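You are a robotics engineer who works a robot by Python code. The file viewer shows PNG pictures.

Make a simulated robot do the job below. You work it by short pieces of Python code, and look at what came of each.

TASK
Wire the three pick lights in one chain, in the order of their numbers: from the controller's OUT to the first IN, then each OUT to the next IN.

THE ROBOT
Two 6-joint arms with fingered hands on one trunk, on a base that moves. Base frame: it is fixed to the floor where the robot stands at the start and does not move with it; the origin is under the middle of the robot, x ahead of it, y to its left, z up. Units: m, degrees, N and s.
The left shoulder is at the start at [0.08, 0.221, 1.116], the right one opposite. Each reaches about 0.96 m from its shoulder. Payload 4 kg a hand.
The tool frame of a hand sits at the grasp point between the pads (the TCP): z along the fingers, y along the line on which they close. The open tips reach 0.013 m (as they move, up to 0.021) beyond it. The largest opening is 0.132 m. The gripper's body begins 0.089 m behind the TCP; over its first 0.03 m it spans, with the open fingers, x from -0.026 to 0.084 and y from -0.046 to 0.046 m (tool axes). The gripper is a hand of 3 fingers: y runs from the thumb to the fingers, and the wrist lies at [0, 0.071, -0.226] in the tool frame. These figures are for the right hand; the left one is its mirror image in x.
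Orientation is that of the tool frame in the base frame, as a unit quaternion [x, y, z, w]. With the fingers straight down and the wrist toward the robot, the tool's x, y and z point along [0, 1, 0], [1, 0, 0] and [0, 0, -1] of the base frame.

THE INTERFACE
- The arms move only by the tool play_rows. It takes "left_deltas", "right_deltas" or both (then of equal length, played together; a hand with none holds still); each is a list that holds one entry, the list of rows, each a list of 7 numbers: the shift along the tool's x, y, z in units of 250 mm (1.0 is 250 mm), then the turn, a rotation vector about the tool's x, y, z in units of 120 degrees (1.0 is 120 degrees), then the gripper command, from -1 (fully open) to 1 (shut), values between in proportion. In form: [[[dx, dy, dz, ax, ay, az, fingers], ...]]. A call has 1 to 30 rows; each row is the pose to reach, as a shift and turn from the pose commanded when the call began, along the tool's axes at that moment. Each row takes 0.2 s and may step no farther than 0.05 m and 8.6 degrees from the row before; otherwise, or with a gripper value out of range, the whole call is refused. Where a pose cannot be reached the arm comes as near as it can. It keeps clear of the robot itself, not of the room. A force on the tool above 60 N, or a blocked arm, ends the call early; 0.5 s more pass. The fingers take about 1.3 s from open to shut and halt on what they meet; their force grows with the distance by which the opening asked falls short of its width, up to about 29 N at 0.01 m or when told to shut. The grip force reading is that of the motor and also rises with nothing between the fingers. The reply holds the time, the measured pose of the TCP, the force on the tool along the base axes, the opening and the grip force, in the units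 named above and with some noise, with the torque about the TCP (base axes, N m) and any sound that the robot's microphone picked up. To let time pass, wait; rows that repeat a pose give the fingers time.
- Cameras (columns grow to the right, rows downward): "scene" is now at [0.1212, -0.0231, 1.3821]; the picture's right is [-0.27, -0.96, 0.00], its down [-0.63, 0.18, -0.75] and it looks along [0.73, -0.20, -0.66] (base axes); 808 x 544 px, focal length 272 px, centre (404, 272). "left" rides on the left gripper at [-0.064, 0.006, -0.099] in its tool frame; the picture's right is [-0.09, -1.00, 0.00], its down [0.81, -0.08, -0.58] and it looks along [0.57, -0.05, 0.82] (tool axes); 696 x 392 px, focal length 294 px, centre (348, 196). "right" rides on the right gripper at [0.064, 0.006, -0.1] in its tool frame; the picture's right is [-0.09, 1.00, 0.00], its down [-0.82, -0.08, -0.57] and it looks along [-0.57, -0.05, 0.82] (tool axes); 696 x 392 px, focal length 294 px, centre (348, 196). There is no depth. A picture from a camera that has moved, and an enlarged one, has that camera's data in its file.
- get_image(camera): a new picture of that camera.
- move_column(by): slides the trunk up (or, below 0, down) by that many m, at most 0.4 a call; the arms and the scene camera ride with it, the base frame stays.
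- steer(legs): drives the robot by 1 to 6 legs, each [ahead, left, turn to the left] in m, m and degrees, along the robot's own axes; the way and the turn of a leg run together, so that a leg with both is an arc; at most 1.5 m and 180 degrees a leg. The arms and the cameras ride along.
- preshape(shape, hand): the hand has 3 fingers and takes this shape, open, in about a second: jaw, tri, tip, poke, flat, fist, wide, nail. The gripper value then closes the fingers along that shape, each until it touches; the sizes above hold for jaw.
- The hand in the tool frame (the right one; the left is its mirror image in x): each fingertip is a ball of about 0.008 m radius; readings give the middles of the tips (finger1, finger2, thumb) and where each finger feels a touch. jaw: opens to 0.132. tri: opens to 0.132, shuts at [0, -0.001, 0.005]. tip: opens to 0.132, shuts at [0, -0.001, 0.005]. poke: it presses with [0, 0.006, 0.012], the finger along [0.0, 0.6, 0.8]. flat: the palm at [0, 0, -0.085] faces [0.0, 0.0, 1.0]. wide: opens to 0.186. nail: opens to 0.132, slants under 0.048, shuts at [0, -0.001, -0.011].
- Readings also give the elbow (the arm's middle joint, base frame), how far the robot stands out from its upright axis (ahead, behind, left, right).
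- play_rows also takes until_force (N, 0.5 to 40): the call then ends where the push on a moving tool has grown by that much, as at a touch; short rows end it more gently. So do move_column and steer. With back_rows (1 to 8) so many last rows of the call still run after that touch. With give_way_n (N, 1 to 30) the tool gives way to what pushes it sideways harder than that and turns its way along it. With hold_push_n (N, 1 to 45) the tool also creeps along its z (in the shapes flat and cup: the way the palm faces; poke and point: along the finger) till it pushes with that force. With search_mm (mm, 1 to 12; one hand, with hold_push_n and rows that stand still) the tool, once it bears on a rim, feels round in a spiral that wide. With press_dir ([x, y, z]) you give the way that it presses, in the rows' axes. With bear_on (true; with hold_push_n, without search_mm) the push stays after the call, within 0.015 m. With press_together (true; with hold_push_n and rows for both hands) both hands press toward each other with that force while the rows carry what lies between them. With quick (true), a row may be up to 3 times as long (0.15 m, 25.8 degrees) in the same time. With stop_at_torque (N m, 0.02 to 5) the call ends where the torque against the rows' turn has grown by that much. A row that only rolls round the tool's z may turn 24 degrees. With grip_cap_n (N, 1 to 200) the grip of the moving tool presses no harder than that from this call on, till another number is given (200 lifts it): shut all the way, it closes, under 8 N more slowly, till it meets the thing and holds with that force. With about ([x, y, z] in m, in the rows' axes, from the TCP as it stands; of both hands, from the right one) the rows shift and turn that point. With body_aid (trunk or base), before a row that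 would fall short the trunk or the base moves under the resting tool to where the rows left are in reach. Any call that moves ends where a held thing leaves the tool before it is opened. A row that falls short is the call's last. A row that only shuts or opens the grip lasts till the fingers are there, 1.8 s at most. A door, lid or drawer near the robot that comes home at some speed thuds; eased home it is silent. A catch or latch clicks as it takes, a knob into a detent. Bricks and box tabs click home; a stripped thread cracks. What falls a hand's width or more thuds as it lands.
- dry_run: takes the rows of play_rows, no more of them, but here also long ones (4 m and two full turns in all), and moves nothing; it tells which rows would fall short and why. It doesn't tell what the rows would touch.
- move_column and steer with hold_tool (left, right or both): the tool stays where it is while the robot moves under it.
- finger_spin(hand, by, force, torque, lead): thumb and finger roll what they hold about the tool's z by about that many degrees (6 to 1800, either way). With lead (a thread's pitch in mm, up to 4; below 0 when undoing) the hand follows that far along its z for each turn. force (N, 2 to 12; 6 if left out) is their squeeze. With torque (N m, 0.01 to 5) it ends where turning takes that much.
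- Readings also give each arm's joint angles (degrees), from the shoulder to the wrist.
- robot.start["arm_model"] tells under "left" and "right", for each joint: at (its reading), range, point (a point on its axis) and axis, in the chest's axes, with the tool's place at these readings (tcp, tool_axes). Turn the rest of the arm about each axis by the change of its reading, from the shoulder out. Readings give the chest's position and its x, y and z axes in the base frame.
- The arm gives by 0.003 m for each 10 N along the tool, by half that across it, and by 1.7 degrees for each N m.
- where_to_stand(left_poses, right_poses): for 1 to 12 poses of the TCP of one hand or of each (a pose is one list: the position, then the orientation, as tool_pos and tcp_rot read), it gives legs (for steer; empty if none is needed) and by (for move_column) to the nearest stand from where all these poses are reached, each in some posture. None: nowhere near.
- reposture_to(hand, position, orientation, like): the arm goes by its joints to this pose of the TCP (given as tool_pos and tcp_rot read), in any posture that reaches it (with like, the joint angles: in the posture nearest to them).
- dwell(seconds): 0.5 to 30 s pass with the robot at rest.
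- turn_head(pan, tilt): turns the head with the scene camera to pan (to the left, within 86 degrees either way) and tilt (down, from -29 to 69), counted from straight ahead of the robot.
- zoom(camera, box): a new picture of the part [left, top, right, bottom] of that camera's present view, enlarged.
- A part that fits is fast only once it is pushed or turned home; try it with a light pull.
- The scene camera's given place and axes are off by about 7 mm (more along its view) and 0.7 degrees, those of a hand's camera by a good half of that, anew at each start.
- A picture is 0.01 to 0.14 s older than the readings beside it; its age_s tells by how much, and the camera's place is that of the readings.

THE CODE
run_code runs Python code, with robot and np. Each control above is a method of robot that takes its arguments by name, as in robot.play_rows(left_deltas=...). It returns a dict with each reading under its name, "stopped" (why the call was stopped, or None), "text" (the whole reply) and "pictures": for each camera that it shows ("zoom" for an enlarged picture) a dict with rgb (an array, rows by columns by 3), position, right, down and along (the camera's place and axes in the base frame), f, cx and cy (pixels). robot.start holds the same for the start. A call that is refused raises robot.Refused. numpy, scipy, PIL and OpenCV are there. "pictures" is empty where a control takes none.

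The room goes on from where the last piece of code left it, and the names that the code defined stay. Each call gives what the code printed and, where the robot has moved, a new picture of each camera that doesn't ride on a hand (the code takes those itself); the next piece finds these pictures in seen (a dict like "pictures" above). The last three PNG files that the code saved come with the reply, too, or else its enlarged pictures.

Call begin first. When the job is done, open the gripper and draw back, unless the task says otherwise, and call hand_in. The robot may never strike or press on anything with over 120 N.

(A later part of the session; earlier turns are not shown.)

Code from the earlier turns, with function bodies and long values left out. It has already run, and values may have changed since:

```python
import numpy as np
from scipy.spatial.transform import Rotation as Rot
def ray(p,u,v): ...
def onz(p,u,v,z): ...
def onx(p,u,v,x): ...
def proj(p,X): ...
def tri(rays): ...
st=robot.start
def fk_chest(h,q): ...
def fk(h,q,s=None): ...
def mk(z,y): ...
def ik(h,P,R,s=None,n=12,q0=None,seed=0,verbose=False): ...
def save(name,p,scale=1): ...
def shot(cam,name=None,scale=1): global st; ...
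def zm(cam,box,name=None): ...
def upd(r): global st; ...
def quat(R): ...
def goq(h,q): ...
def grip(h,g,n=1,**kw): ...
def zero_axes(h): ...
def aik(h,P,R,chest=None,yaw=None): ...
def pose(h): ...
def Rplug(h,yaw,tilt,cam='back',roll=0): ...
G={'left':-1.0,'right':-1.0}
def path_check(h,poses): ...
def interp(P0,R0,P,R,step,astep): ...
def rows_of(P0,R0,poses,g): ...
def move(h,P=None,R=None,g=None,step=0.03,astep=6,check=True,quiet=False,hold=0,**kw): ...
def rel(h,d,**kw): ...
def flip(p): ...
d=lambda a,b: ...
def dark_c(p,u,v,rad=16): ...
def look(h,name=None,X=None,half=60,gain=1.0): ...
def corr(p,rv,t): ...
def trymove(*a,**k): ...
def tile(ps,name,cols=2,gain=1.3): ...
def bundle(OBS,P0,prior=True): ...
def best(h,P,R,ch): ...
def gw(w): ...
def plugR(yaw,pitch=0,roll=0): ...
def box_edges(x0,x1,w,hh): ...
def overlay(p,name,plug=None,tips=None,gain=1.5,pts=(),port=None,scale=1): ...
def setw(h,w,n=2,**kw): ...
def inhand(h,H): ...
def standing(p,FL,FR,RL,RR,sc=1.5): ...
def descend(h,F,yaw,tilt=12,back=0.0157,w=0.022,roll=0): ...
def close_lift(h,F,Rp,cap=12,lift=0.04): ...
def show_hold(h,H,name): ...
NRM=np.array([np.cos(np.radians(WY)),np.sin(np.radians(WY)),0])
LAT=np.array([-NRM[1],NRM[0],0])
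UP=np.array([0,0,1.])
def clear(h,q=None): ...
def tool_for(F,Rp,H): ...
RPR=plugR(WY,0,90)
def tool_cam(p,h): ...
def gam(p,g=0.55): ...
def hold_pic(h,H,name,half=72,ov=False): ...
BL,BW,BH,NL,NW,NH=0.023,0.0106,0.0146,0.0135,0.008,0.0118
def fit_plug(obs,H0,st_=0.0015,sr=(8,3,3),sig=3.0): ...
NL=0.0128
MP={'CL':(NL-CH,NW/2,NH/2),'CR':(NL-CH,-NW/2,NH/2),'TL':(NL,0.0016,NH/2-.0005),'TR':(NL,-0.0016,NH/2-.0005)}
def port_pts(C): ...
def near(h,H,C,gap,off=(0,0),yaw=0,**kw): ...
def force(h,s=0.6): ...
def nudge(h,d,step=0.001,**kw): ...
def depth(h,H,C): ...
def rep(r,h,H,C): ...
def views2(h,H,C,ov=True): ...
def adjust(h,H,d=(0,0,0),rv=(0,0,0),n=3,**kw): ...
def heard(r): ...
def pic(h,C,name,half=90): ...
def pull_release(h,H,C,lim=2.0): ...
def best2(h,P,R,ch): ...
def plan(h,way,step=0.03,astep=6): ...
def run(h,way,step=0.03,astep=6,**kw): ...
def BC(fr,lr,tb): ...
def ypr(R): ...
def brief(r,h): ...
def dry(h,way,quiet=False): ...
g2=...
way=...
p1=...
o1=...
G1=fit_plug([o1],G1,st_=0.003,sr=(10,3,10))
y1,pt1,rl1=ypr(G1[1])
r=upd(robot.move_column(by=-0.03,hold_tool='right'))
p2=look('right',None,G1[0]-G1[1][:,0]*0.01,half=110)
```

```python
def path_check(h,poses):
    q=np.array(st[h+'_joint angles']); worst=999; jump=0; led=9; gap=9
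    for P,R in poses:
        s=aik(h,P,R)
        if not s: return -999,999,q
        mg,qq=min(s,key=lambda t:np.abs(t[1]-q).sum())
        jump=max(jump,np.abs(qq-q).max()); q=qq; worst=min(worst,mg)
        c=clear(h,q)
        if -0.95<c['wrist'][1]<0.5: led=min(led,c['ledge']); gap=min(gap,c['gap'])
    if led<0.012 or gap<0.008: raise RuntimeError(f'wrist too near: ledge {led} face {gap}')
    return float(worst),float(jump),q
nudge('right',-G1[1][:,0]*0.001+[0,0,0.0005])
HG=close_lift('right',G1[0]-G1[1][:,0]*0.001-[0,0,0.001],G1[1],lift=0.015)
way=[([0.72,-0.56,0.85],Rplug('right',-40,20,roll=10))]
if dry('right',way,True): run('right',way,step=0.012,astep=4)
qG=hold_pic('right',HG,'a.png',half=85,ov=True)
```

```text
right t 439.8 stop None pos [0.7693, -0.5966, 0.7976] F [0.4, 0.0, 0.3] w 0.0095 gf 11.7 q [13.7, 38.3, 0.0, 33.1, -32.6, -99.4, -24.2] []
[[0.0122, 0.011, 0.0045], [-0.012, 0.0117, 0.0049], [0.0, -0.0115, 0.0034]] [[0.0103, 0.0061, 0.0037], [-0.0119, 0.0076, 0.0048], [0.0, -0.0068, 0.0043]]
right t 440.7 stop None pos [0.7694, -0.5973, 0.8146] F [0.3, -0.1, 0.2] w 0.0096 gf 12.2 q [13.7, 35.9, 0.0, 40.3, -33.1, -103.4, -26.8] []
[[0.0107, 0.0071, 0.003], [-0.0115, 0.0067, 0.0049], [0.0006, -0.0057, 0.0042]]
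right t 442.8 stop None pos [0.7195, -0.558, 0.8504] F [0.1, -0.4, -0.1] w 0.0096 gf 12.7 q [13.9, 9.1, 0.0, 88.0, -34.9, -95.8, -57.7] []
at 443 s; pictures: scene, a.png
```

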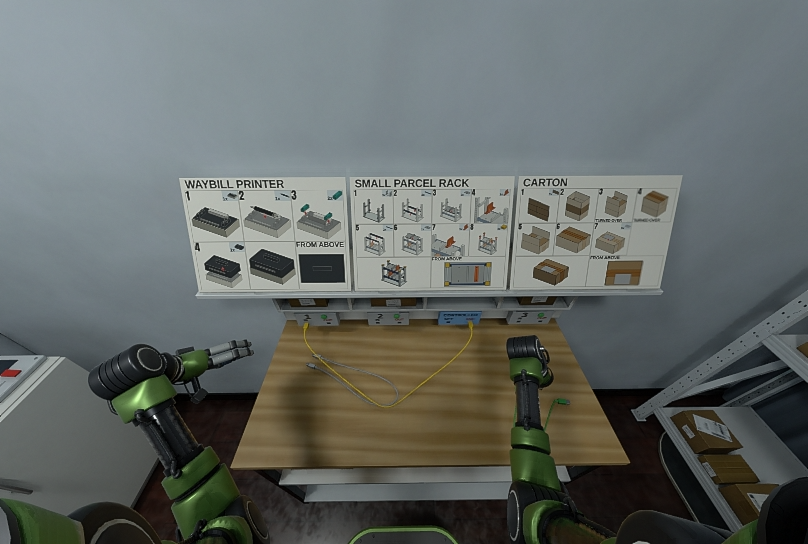

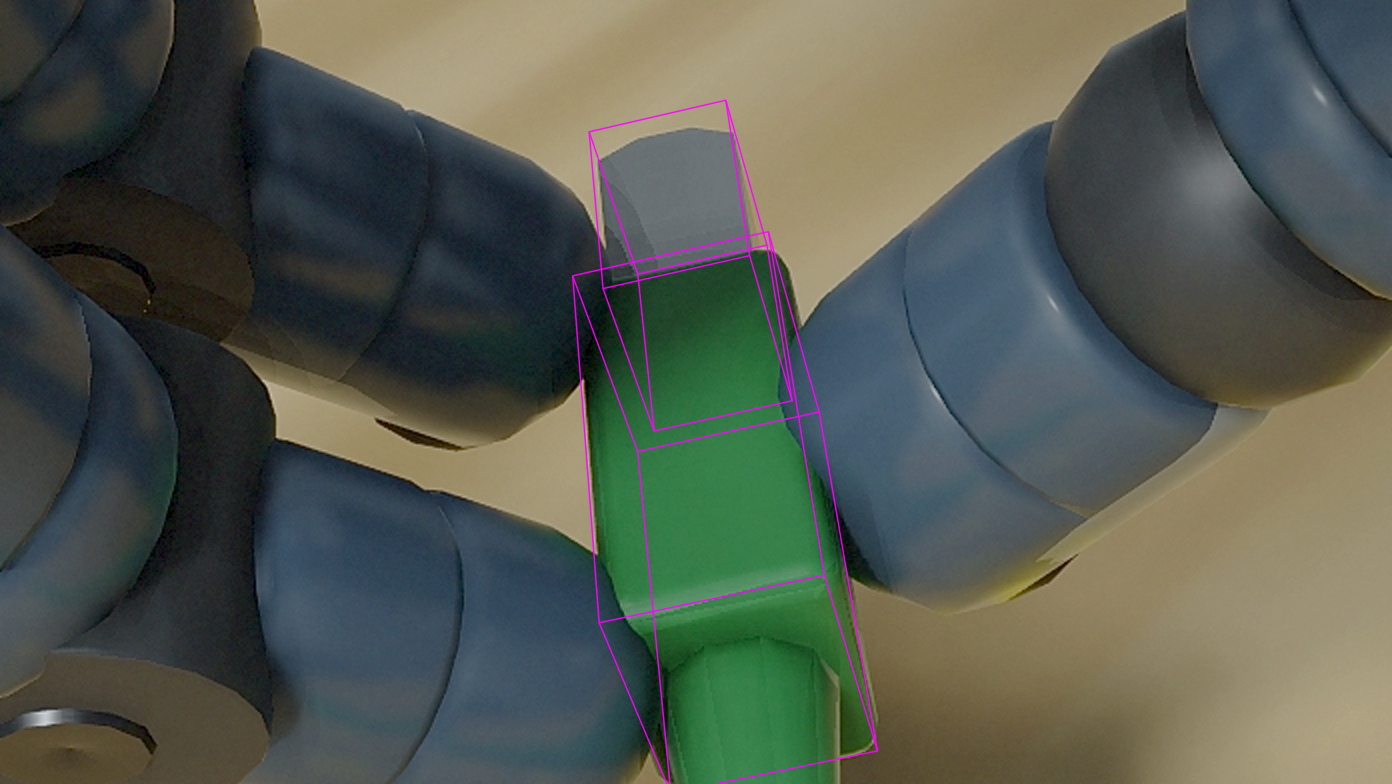

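```python
HG=fit_plug([(qG,2,[('CL',599,161),('CR',732,133),('TL',640,138),('TR',692,127),('front',645,273),('front',750,250),('topL',585,390),('topL',596,545),('bRRT',825,578),('bRRB',874,745),('rear',700,597)])],HG,sr=(8,2,3)); print(HG,ypr(Rplug('right',0,0)@HG[1]))
r=upd(robot.steer(legs=[[-0.07,0,0]],hold_tool='right')); print(r['robot x, y, heading'])
way=[([0.70,-0.56,0.98],Rplug('right',-10,35,roll=15)),([0.64,-0.50,1.08],Rplug('right',10,42,roll=25)),([0.61,-0.42,1.09],Rplug('right',15,42,roll=25))]
print(path_check('right',plan('right',way)))
if dry('right',way,True):
    run('right',way,step=0.01,astep=3)
    Sg=look('scene','b.png',[0.62,-0.45,0.85],half=120,gain=1.4)
```

```text
shift mm [-0.8 -0.2  0.2] rot [-0.2  1.6  0. ] res px [-2.9  2.3  2.6 -1.8 -2.7 -0.2 -0.1 -1.9 -0.5  0.3  5.   5.2 -5.7 -3.6
 -1.9  3.1 -2.5]
(array([-0.0113, -0.0001,  0.0095]), array([[-0.9782,  0.0381, -0.2042],
       [-0.003 ,  0.9804,  0.197 ],
       [ 0.2077,  0.1933, -0.9589]])) (np.float64(-0.2), np.float64(-12.0), np.float64(-11.4))
[0.0967, -0.1687, 1.6]
(10.1, 7.400000000000006, array([ 16. ,  -1.7,   0. , 136.9,  -2.7, -97. , -97.2]))
right t 453.5 stop None pos [0.6109, -0.4208, 1.0903] F [0.3, -0.1, -0.5] w 0.0088 gf 11.8 q [16.1, -1.6, 0.0, 137.0, -2.5, -97.4, -97.3] []
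at 454 s; pictures: scene, b.png
```

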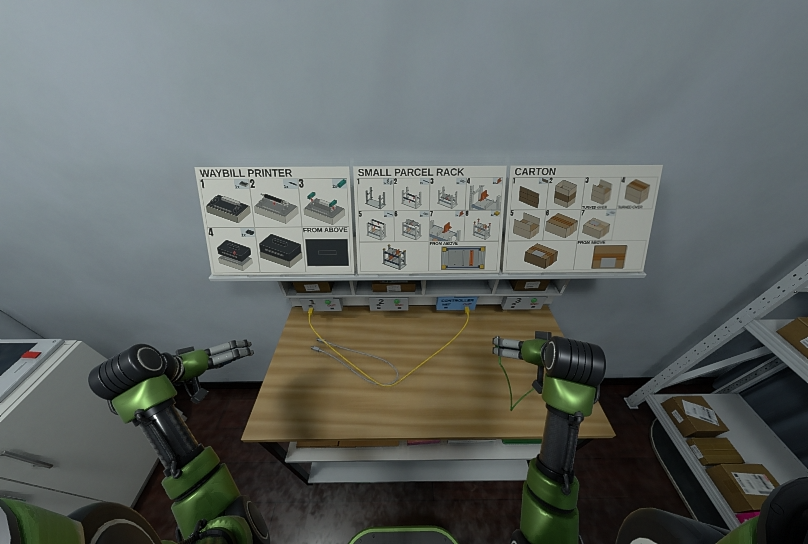

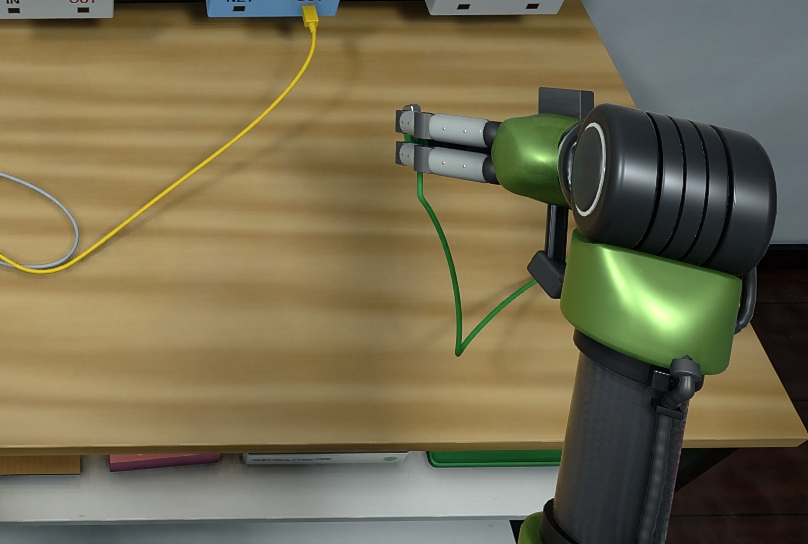

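```python
r=upd(robot.steer(legs=[[0,0.11,0],[0,0.11,0],[0,0.10,0]])); print(r['stopped'],r['robot x, y, heading']); brief(r,'right')
Sg=look('scene','b.png',[0.62,-0.15,0.85],half=130,gain=1.4)
```

```text
None [0.0851, 0.1488, 1.3]
right t 457.4 stop None pos [0.6021, -0.0995, 1.0909] F [-0.3, -0.4, -0.4] w 0.0089 gf 12.2 q [16.0, -1.5, 0.0, 137.0, -2.5, -97.5, -97.3] []
at 458 s; pictures: scene, b.png
```

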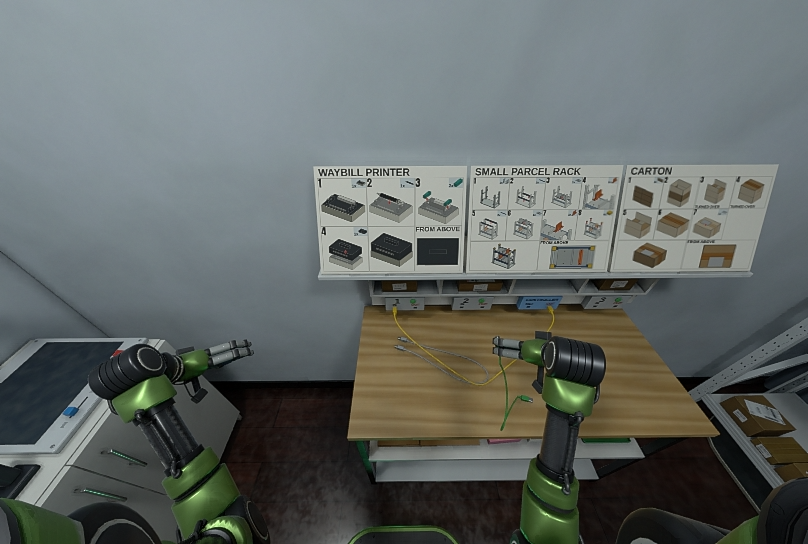

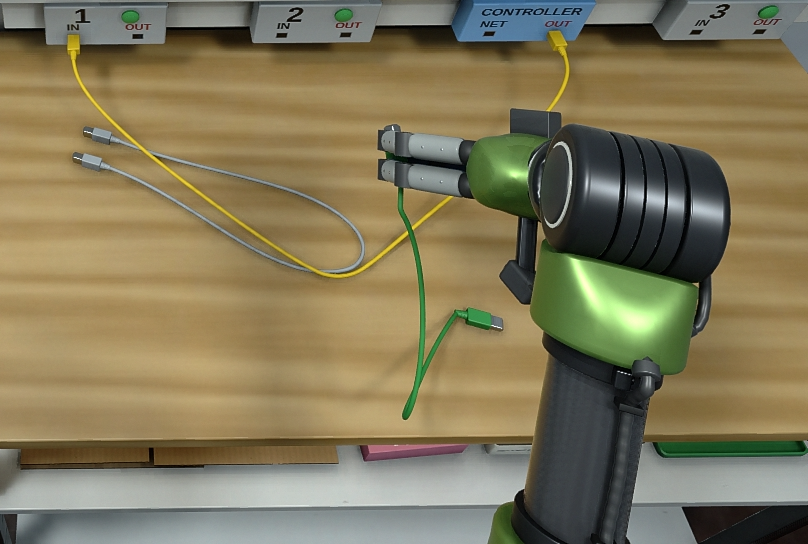

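```python
C=np.array([0.896,0.1125,0.8945])
way=[([0.63,0.10,1.09],Rplug('right',15,35,roll=45)),([0.65,0.14,1.07],Rplug('right',10,30,roll=65))]
print(path_check('right',plan('right',way)))
if dry('right',way,True):
    run('right',way,step=0.01,astep=3)
    Sg=look('scene','b.png',[0.66,0.0,0.85],half=130,gain=1.4)
```

```text
(8.1, 4.9, array([ -5.8,   7.6,   0. , 114.8,  20.4, -98.7, -60.8]))
right t 463.9 stop None pos [0.6507, 0.1416, 1.0694] F [0.0, -0.5, -1.3] w 0.0089 gf 12.1 q [-5.2, 7.4, 0.0, 115.2, 20.9, -99.2, -61.1] []
at 465 s; pictures: scene, b.png
```

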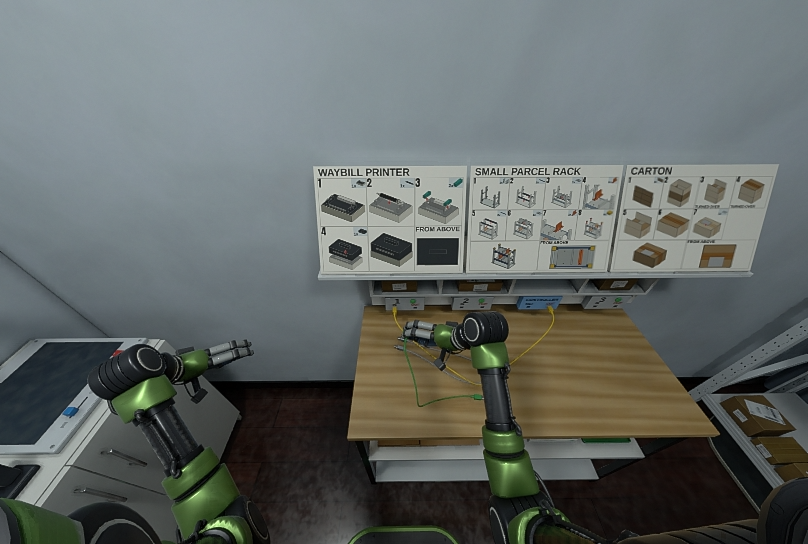

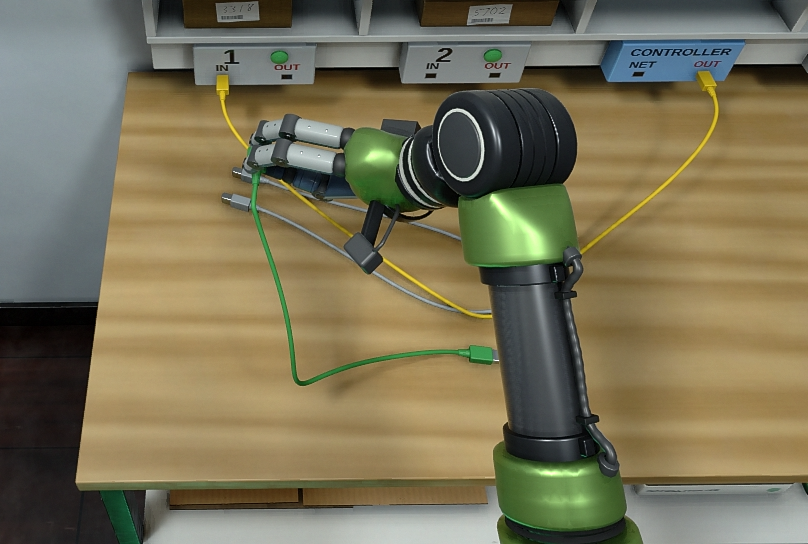

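```python
way=[([0.72,0.13,1.0],Rplug('right',5,22,roll=85))]
if dry('right',way,True): run('right',way,step=0.01,astep=3)
r=upd(robot.steer(legs=[[0.085,0,0]],hold_tool='right')); print(r['robot x, y, heading'])
Pn,Rn=tool_for(C-NRM*(NL+0.06)+UP*0.03,RPR,HG)
way=[(Pn,Rn)]
if dry('right',way,True): run('right',way,step=0.01,astep=3)
r=upd(robot.move_column(by=-0.11,hold_tool='right')); print(r['chest position']); brief(r,'left')
near('right',HG,C,0.045); print(clear('right'))
p=look('right',None); overlay(p,'a.png',inhand('right',HG),None,pts=[C],scale=2,gain=1.2)
Sg=look('scene','b.png',[0.72,0.0,0.85],half=130,gain=1.4)
```

```text
right t 467.9 stop None pos [0.7193, 0.1281, 1.0008] F [0.6, -0.5, -0.2] w 0.0089 gf 12.4 q [2.5, 14.9, 0.0, 83.3, 42.9, -82.9, -74.2] []
[0.1715, 0.1516, 1.3]
right t 474.0 stop None pos [0.8101, 0.1033, 0.9216] F [0.1, 0.4, 0.4] w 0.0081 gf 12.1 q [8.0, 29.5, 0.0, 36.4, 64.2, -76.6, -107.9] []
[0.1735, 0.15, 1.3227]
left t 476.3 stop None pos [0.673, 0.5725, 0.9648] F [-1.0, 0.5, -0.6] w 0.0205 gf 0.1 q [42.7, 9.1, 0.0, 118.8, 18.8, -103.5, -98.2] []
right t 477.8 stop None pos [0.8256, 0.1017, 0.8931] F [-0.2, -0.5, -0.2] w 0.0081 gf 12.0 q [7.9, 25.2, 0.0, 57.7, 61.8, -84.1, -92.9] []
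{'wrist': [0.781, -0.13, 0.92], 'dx': np.float64(-0.122), 'gap': np.float64(0.075), 'ledge': np.float64(0.158), 'elbow': [0.448, -0.092, 1.0]}
at 478 s; pictures: scene, a.png, b.png
```

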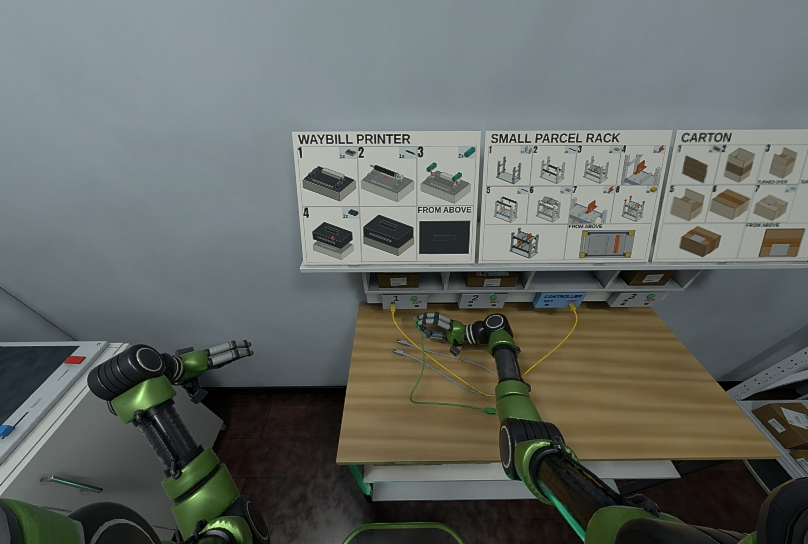

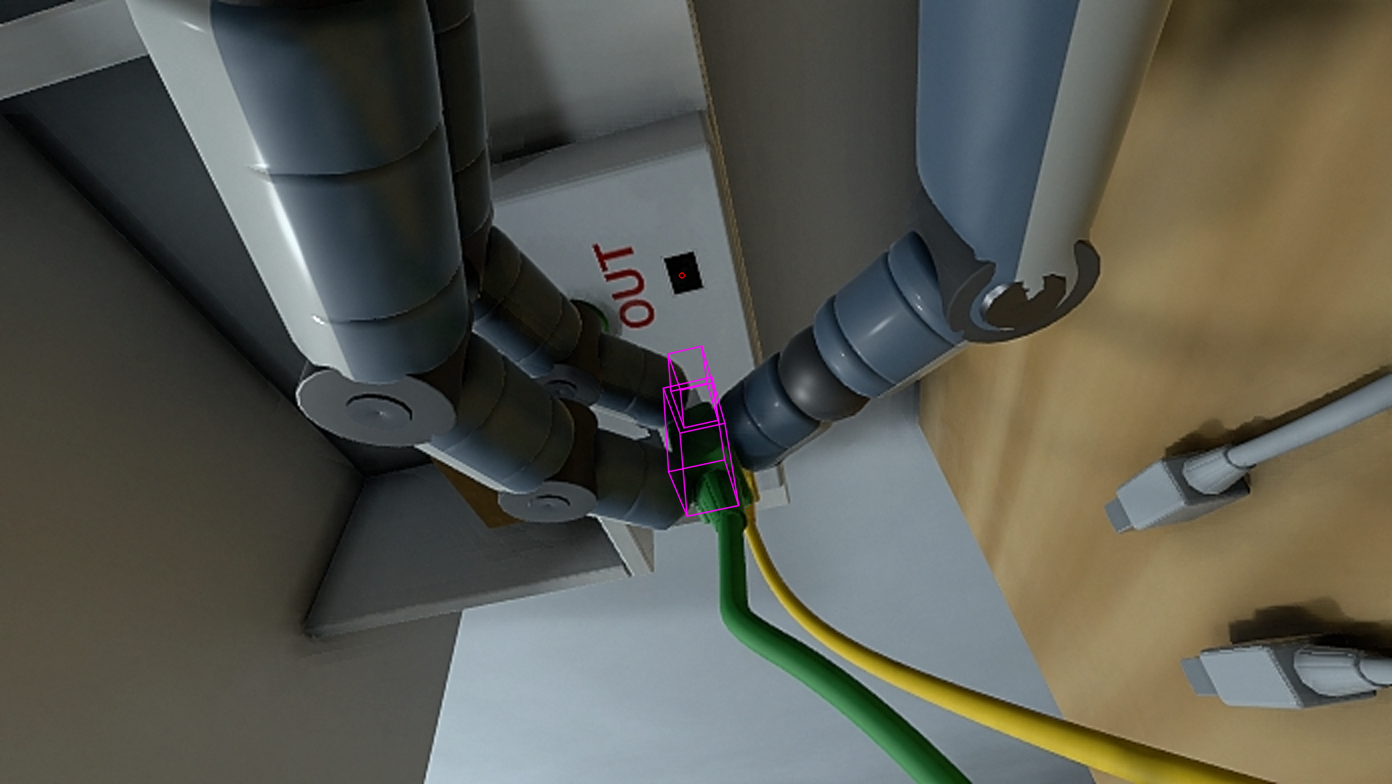

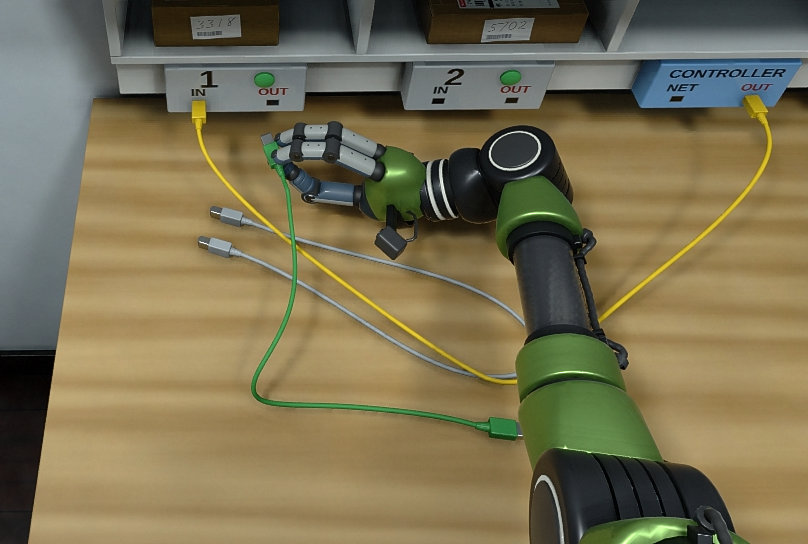

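```python
qG=hold_pic('right',HG,'a.png',half=95)
ps=look('scene',None,inhand('right',HG)[0]+NRM*0.02,half=30); overlay(ps,'b.png',None,None,scale=1.5)
r=upd(robot.dwell(seconds=0.5)); print(r['right_touch'],r['right_fingertips'])
```

```text
[[0.0101, 0.0059, 0.0031], [-0.0078, 0.0069, 0.0119], [0.0011, -0.0066, 0.0048]] [[0.0121, 0.0101, 0.0045], [-0.0124, 0.0097, 0.0045], [-0.0003, -0.0119, 0.003]]
at 478 s; pictures: scene, a.png, b.png
```

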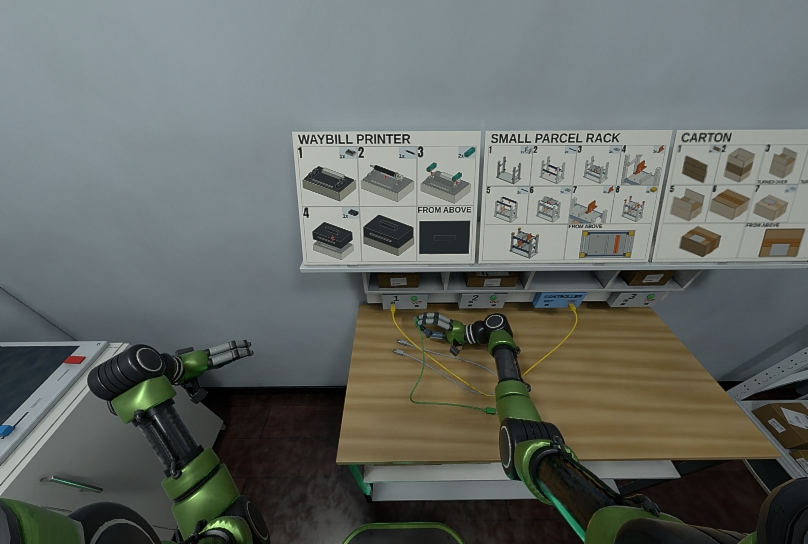

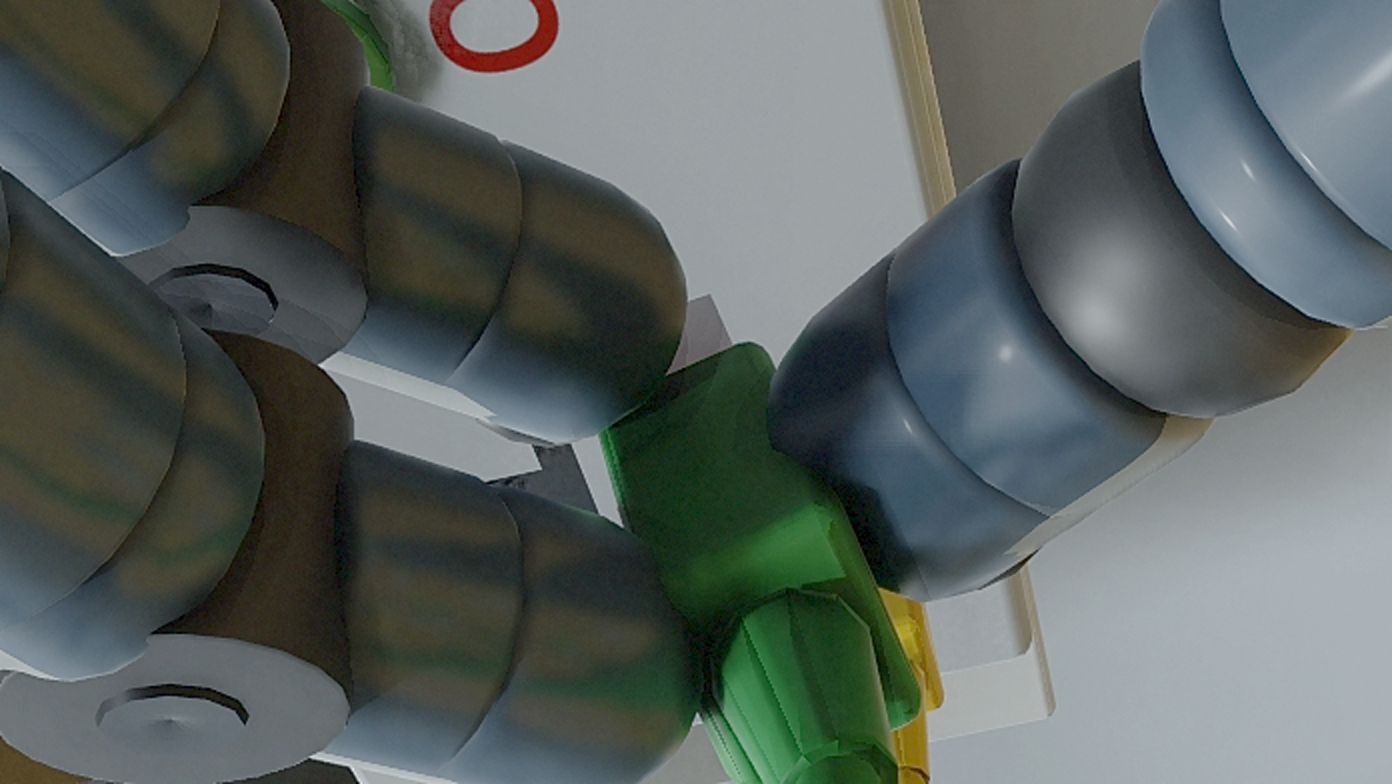

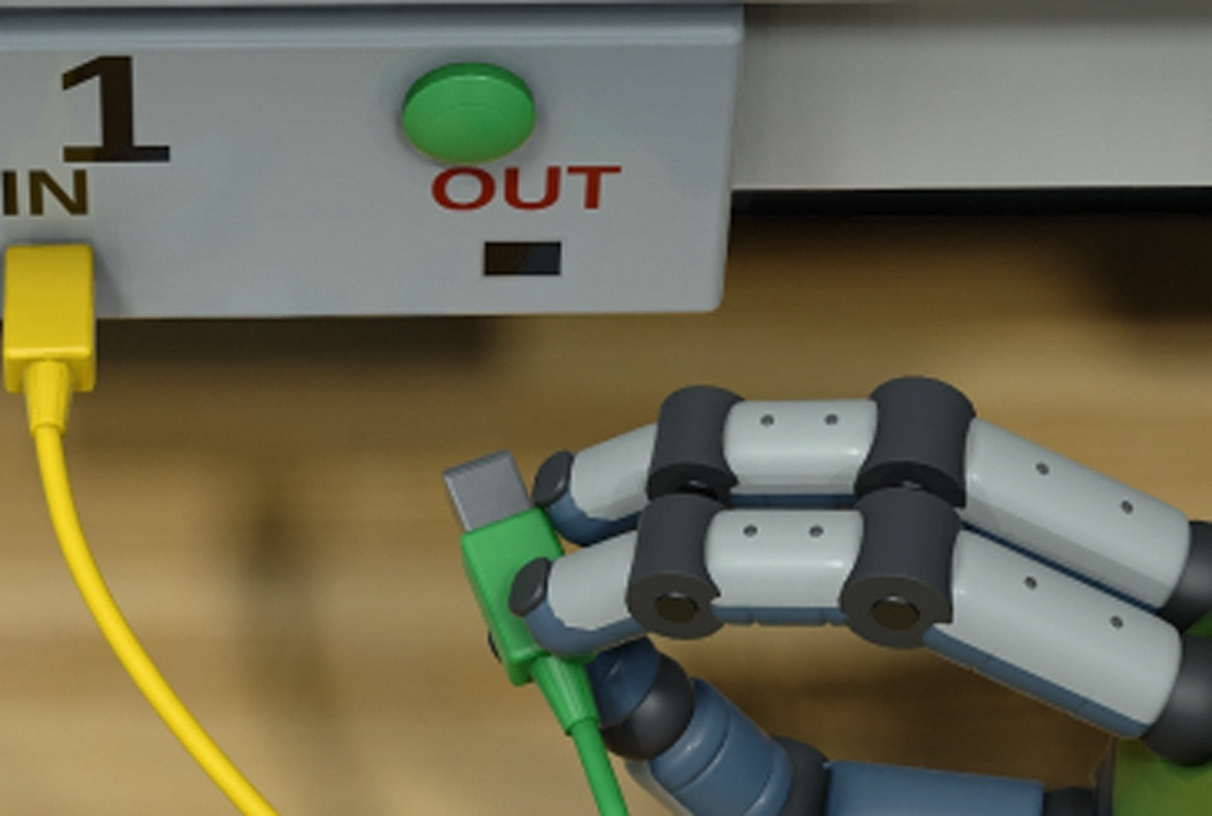

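```python
r=upd(robot.dwell(seconds=2)); print(r['right_touch'],r['right_fingertips'],r['right_gripper_width'])
qG2=hold_pic('right',HG,'a.png',half=95)
ps2=look('scene',None,inhand('right',HG)[0]+NRM*0.02,half=30); overlay(ps2,'b.png',None,None,scale=1.5)
```

```text
[[0.0101, 0.0047, 0.0032], [-0.0084, 0.0067, 0.0119], [0.0008, -0.0059, 0.0033]] [[0.0121, 0.0101, 0.0045], [-0.0124, 0.0097, 0.0045], [-0.0003, -0.0119, 0.003]] 0.0084
at 480 s; pictures: scene, a.png, b.png
```

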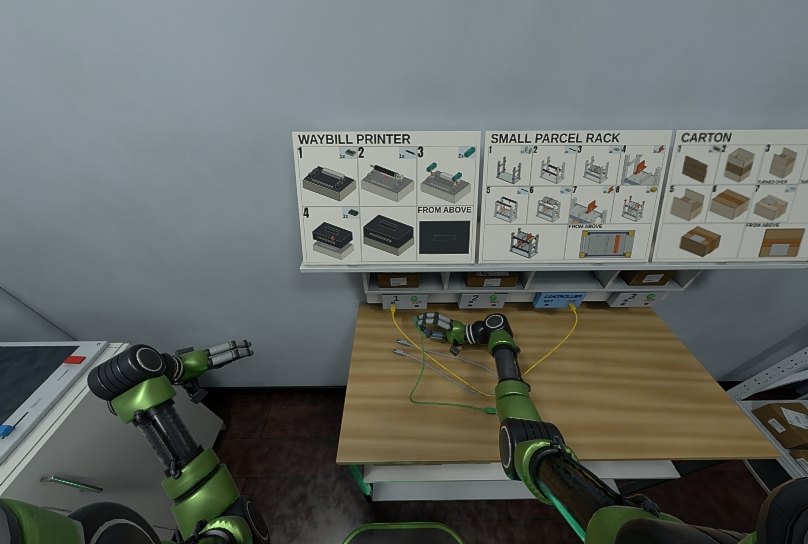

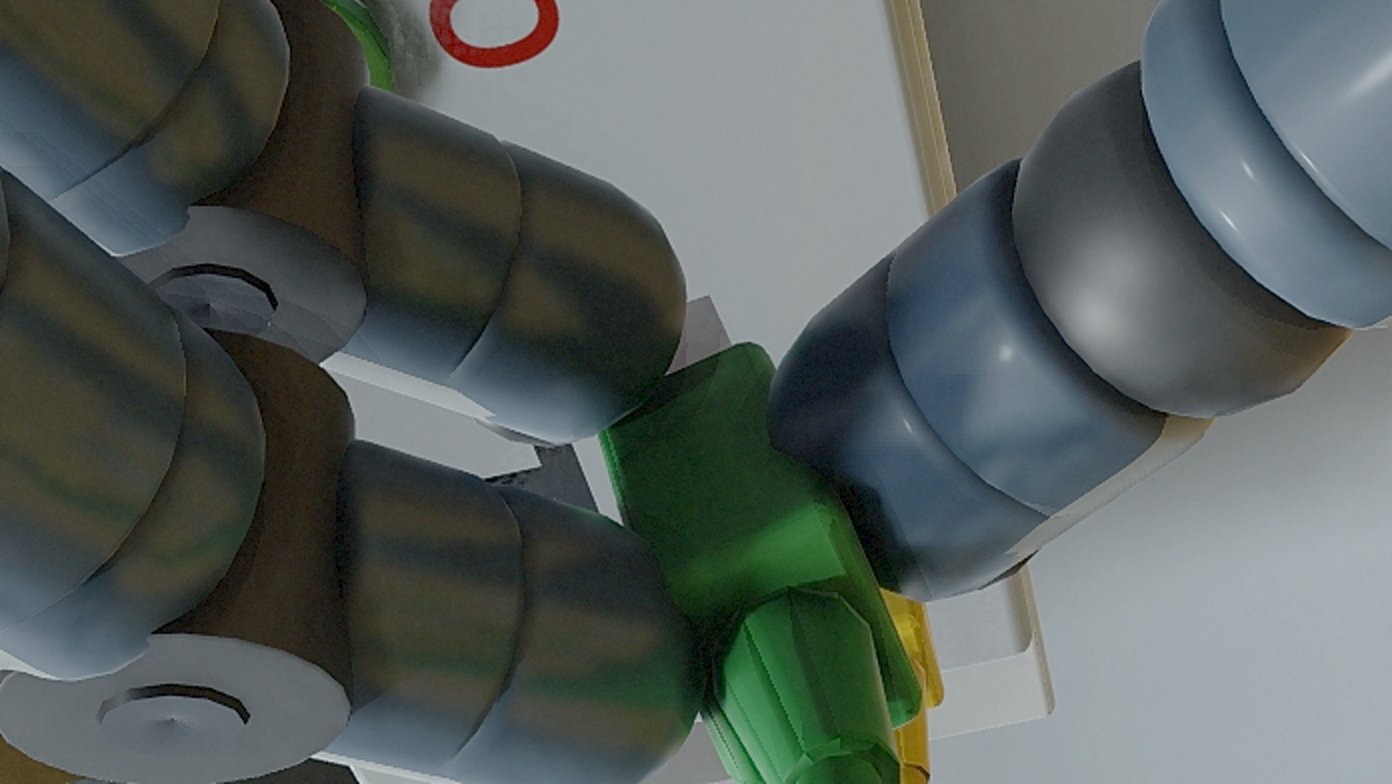

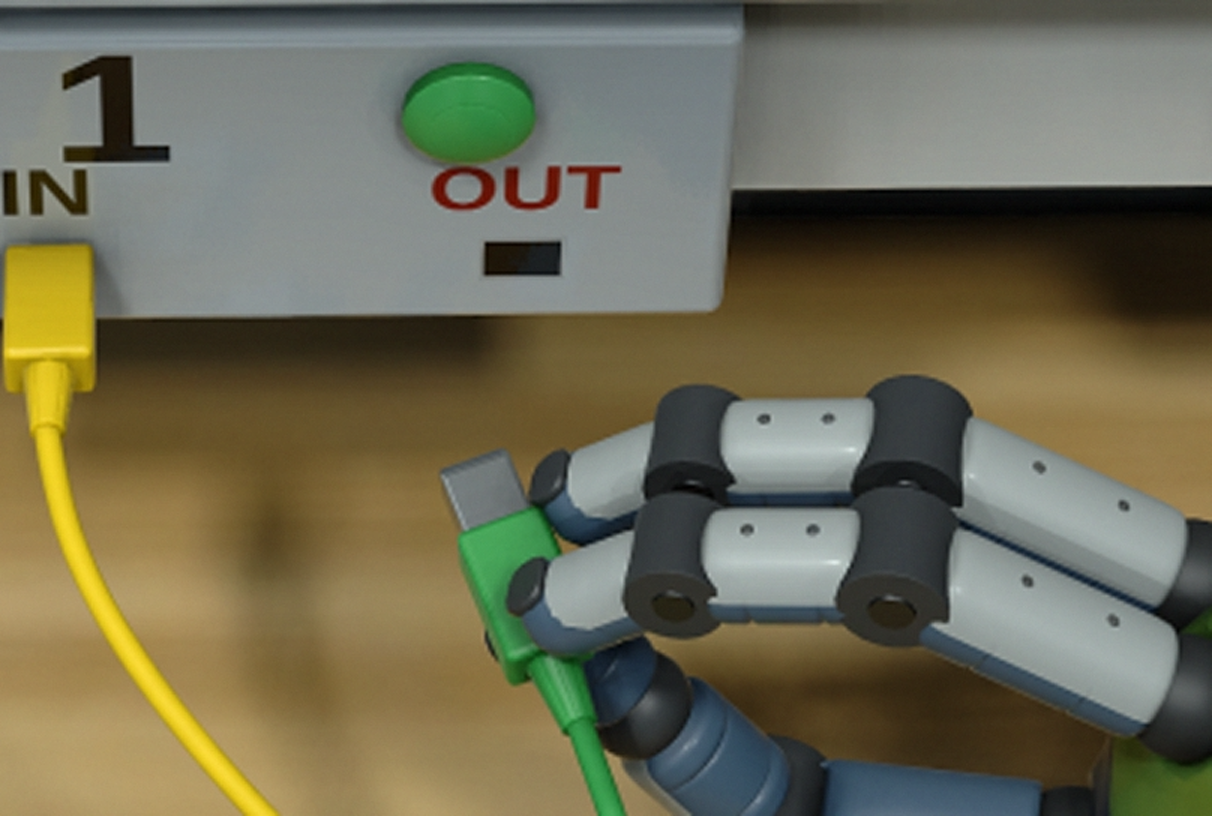

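```python
def pin_cam(p,X,u,v,sc):
    """shift the principal point so that X lands on the seen pixel"""
    q=dict(p); e=np.array([u,v])/sc-proj(p,X); q['cx']=p['cx']+e[0]; q['cy']=p['cy']+e[1]; return q
def to_tool(p,h):
    P,R=pose(h); q=dict(p); q['position']=R.T@(np.array(p['position'])-P)
    for k in ('right','down','along'): q[k]=R.T@np.array(p[k])
    return q
sc_=to_tool(pin_cam(ps2,C,522,258,1.5),'right')
H0=(HG[0]+np.array([0,0,0.004]),HG[1]@Rot.from_euler('y',18,degrees=True).as_matrix())
MP['TLB']=(NL,0.0016,-NH/2+.0005)
oh=(qG2,2,[('CR',711,296),('bFRT',757,343),('bFLT',600,433),('bRRT',830,505),('bRRB',918,715),('topL',622,520),('noseR',731,345)])
os_=(sc_,1.5,[('CL',506,458),('CLB',441,478),('TL',502,449),('TLB',442,468),('bFLT',541,507),('bFLB',458,535),('bRLB',510,668),('boot',578,727)])
HG2=fit_plug([oh,os_],H0,st_=0.004,sr=(15,10,15)); print(HG2,ypr(Rplug('right',0,0)@HG2[1]))
overlay(gam(qG2),'a.png',HG2,None,scale=2,gain=1.2); overlay(sc_,'b.png',HG2,None,scale=1.5)
P,R=tool_for(C-NRM*(NL+0.03),RPR,HG2); print(P,R,aik('right',P,R)[0],clear('right',aik('right',P,R)[0][1]))
```

```text
shift mm [-1.   0.8 -4.2] rot [-11.1   0.6   9.6] res px [  0.8   8.1  -9.    7.3   5.1 -10.5  -5.    9.    8.8  -3.1   7.6   0.6
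   4.9  -7.2   1.6  -0.8   2.7  -0.9   0.4   4.1   0.9  -2.    3.4   1.1
   2.3 -11.9   6.9  -5.9]
(array([-0.0083, -0.    ,  0.0167]), array([[-0.8358,  0.2756, -0.4748],
       [ 0.093 ,  0.9234,  0.3724],
       [ 0.541 ,  0.2671, -0.7974]])) (np.float64(6.3), np.float64(-32.8), np.float64(-18.5))
[0.8375 0.1016 0.8924] [[-0.8476  0.1024  0.5207]
 [ 0.4535 -0.37    0.8109]
 [ 0.2756  0.9234  0.2671]] (np.float64(42.8), array([  5.9,  15.5,   0. ,  68.3,  67.8, -72.2, -72. ])) {'wrist': [0.727, -0.107, 0.897], 'dx': np.float64(-0.175), 'gap': np.float64(0.13), 'ledge': np.float64(0.189), 'elbow': [0.392, -0.081, 0.972]}
at 480 s; pictures: a.png, b.png
```

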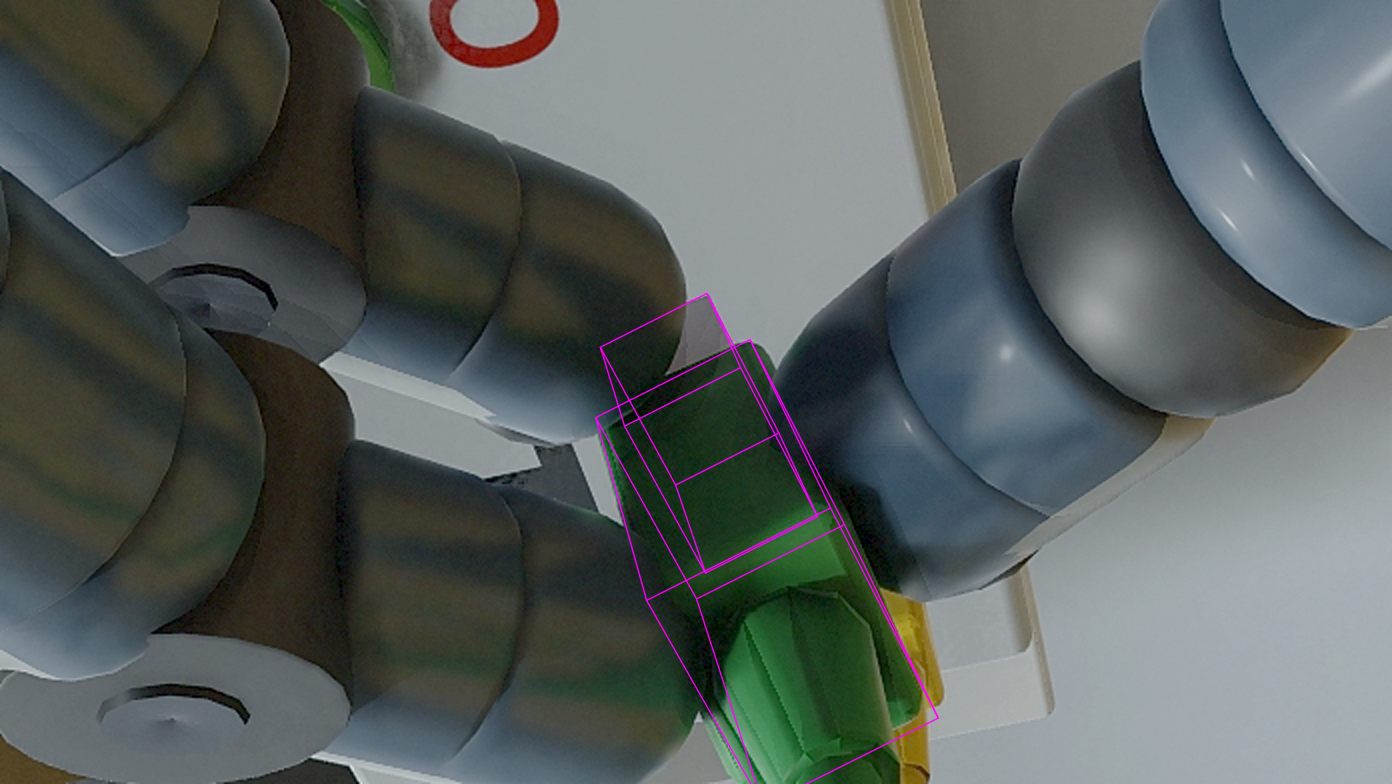

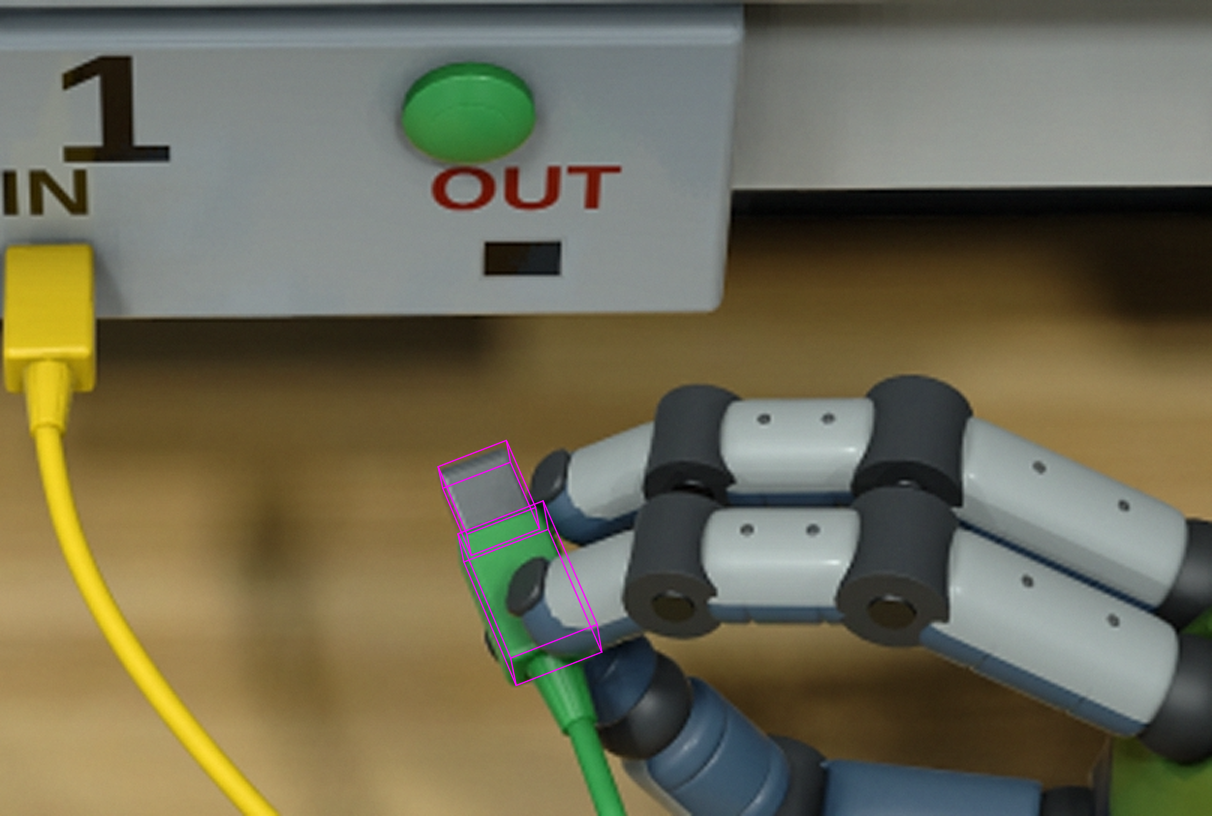

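```python
near('right',HG2,C,0.035,until_force=5,step=0.005,astep=2.5)
near('right',HG2,C,0.012,until_force=5,step=0.004); print(clear('right'))
def views2(h,H,C,ov=True,half=72):
    p=look(h,None,C-NRM*0.010,half=half); q=tool_cam(p,h); P,R=pose(h)
    im=gam(p,0.6); overlay(gam(q,0.6),'a.png',H if ov else None,None,scale=2,gain=1.1)
    ps=look('scene',None,C-NRM*0.02+LAT*0.008,half=30); overlay(ps,'b.png',None,None,scale=1.5)
    return q,ps
qa,pb=views2('right',HG2,C,half=85)
```

```text
right t 482.7 stop None pos [0.8326, 0.1023, 0.8926] F [0.5, 0.4, -0.2] w 0.0084 gf 12.5 q [6.1, 14.2, 0.0, 70.3, 67.9, -72.8, -71.6] []
right t 484.4 stop None pos [0.8535, 0.1027, 0.8922] F [0.1, -1.0, -0.3] w 0.0084 gf 11.7 q [5.8, 18.2, 0.0, 64.6, 68.6, -71.9, -73.2] []
{'wrist': [0.742, -0.108, 0.898], 'dx': np.float64(-0.16), 'gap': np.float64(0.115), 'ledge': np.float64(0.185), 'elbow': [0.408, -0.082, 0.979]}
at 484 s; pictures: scene, a.png, b.png
```

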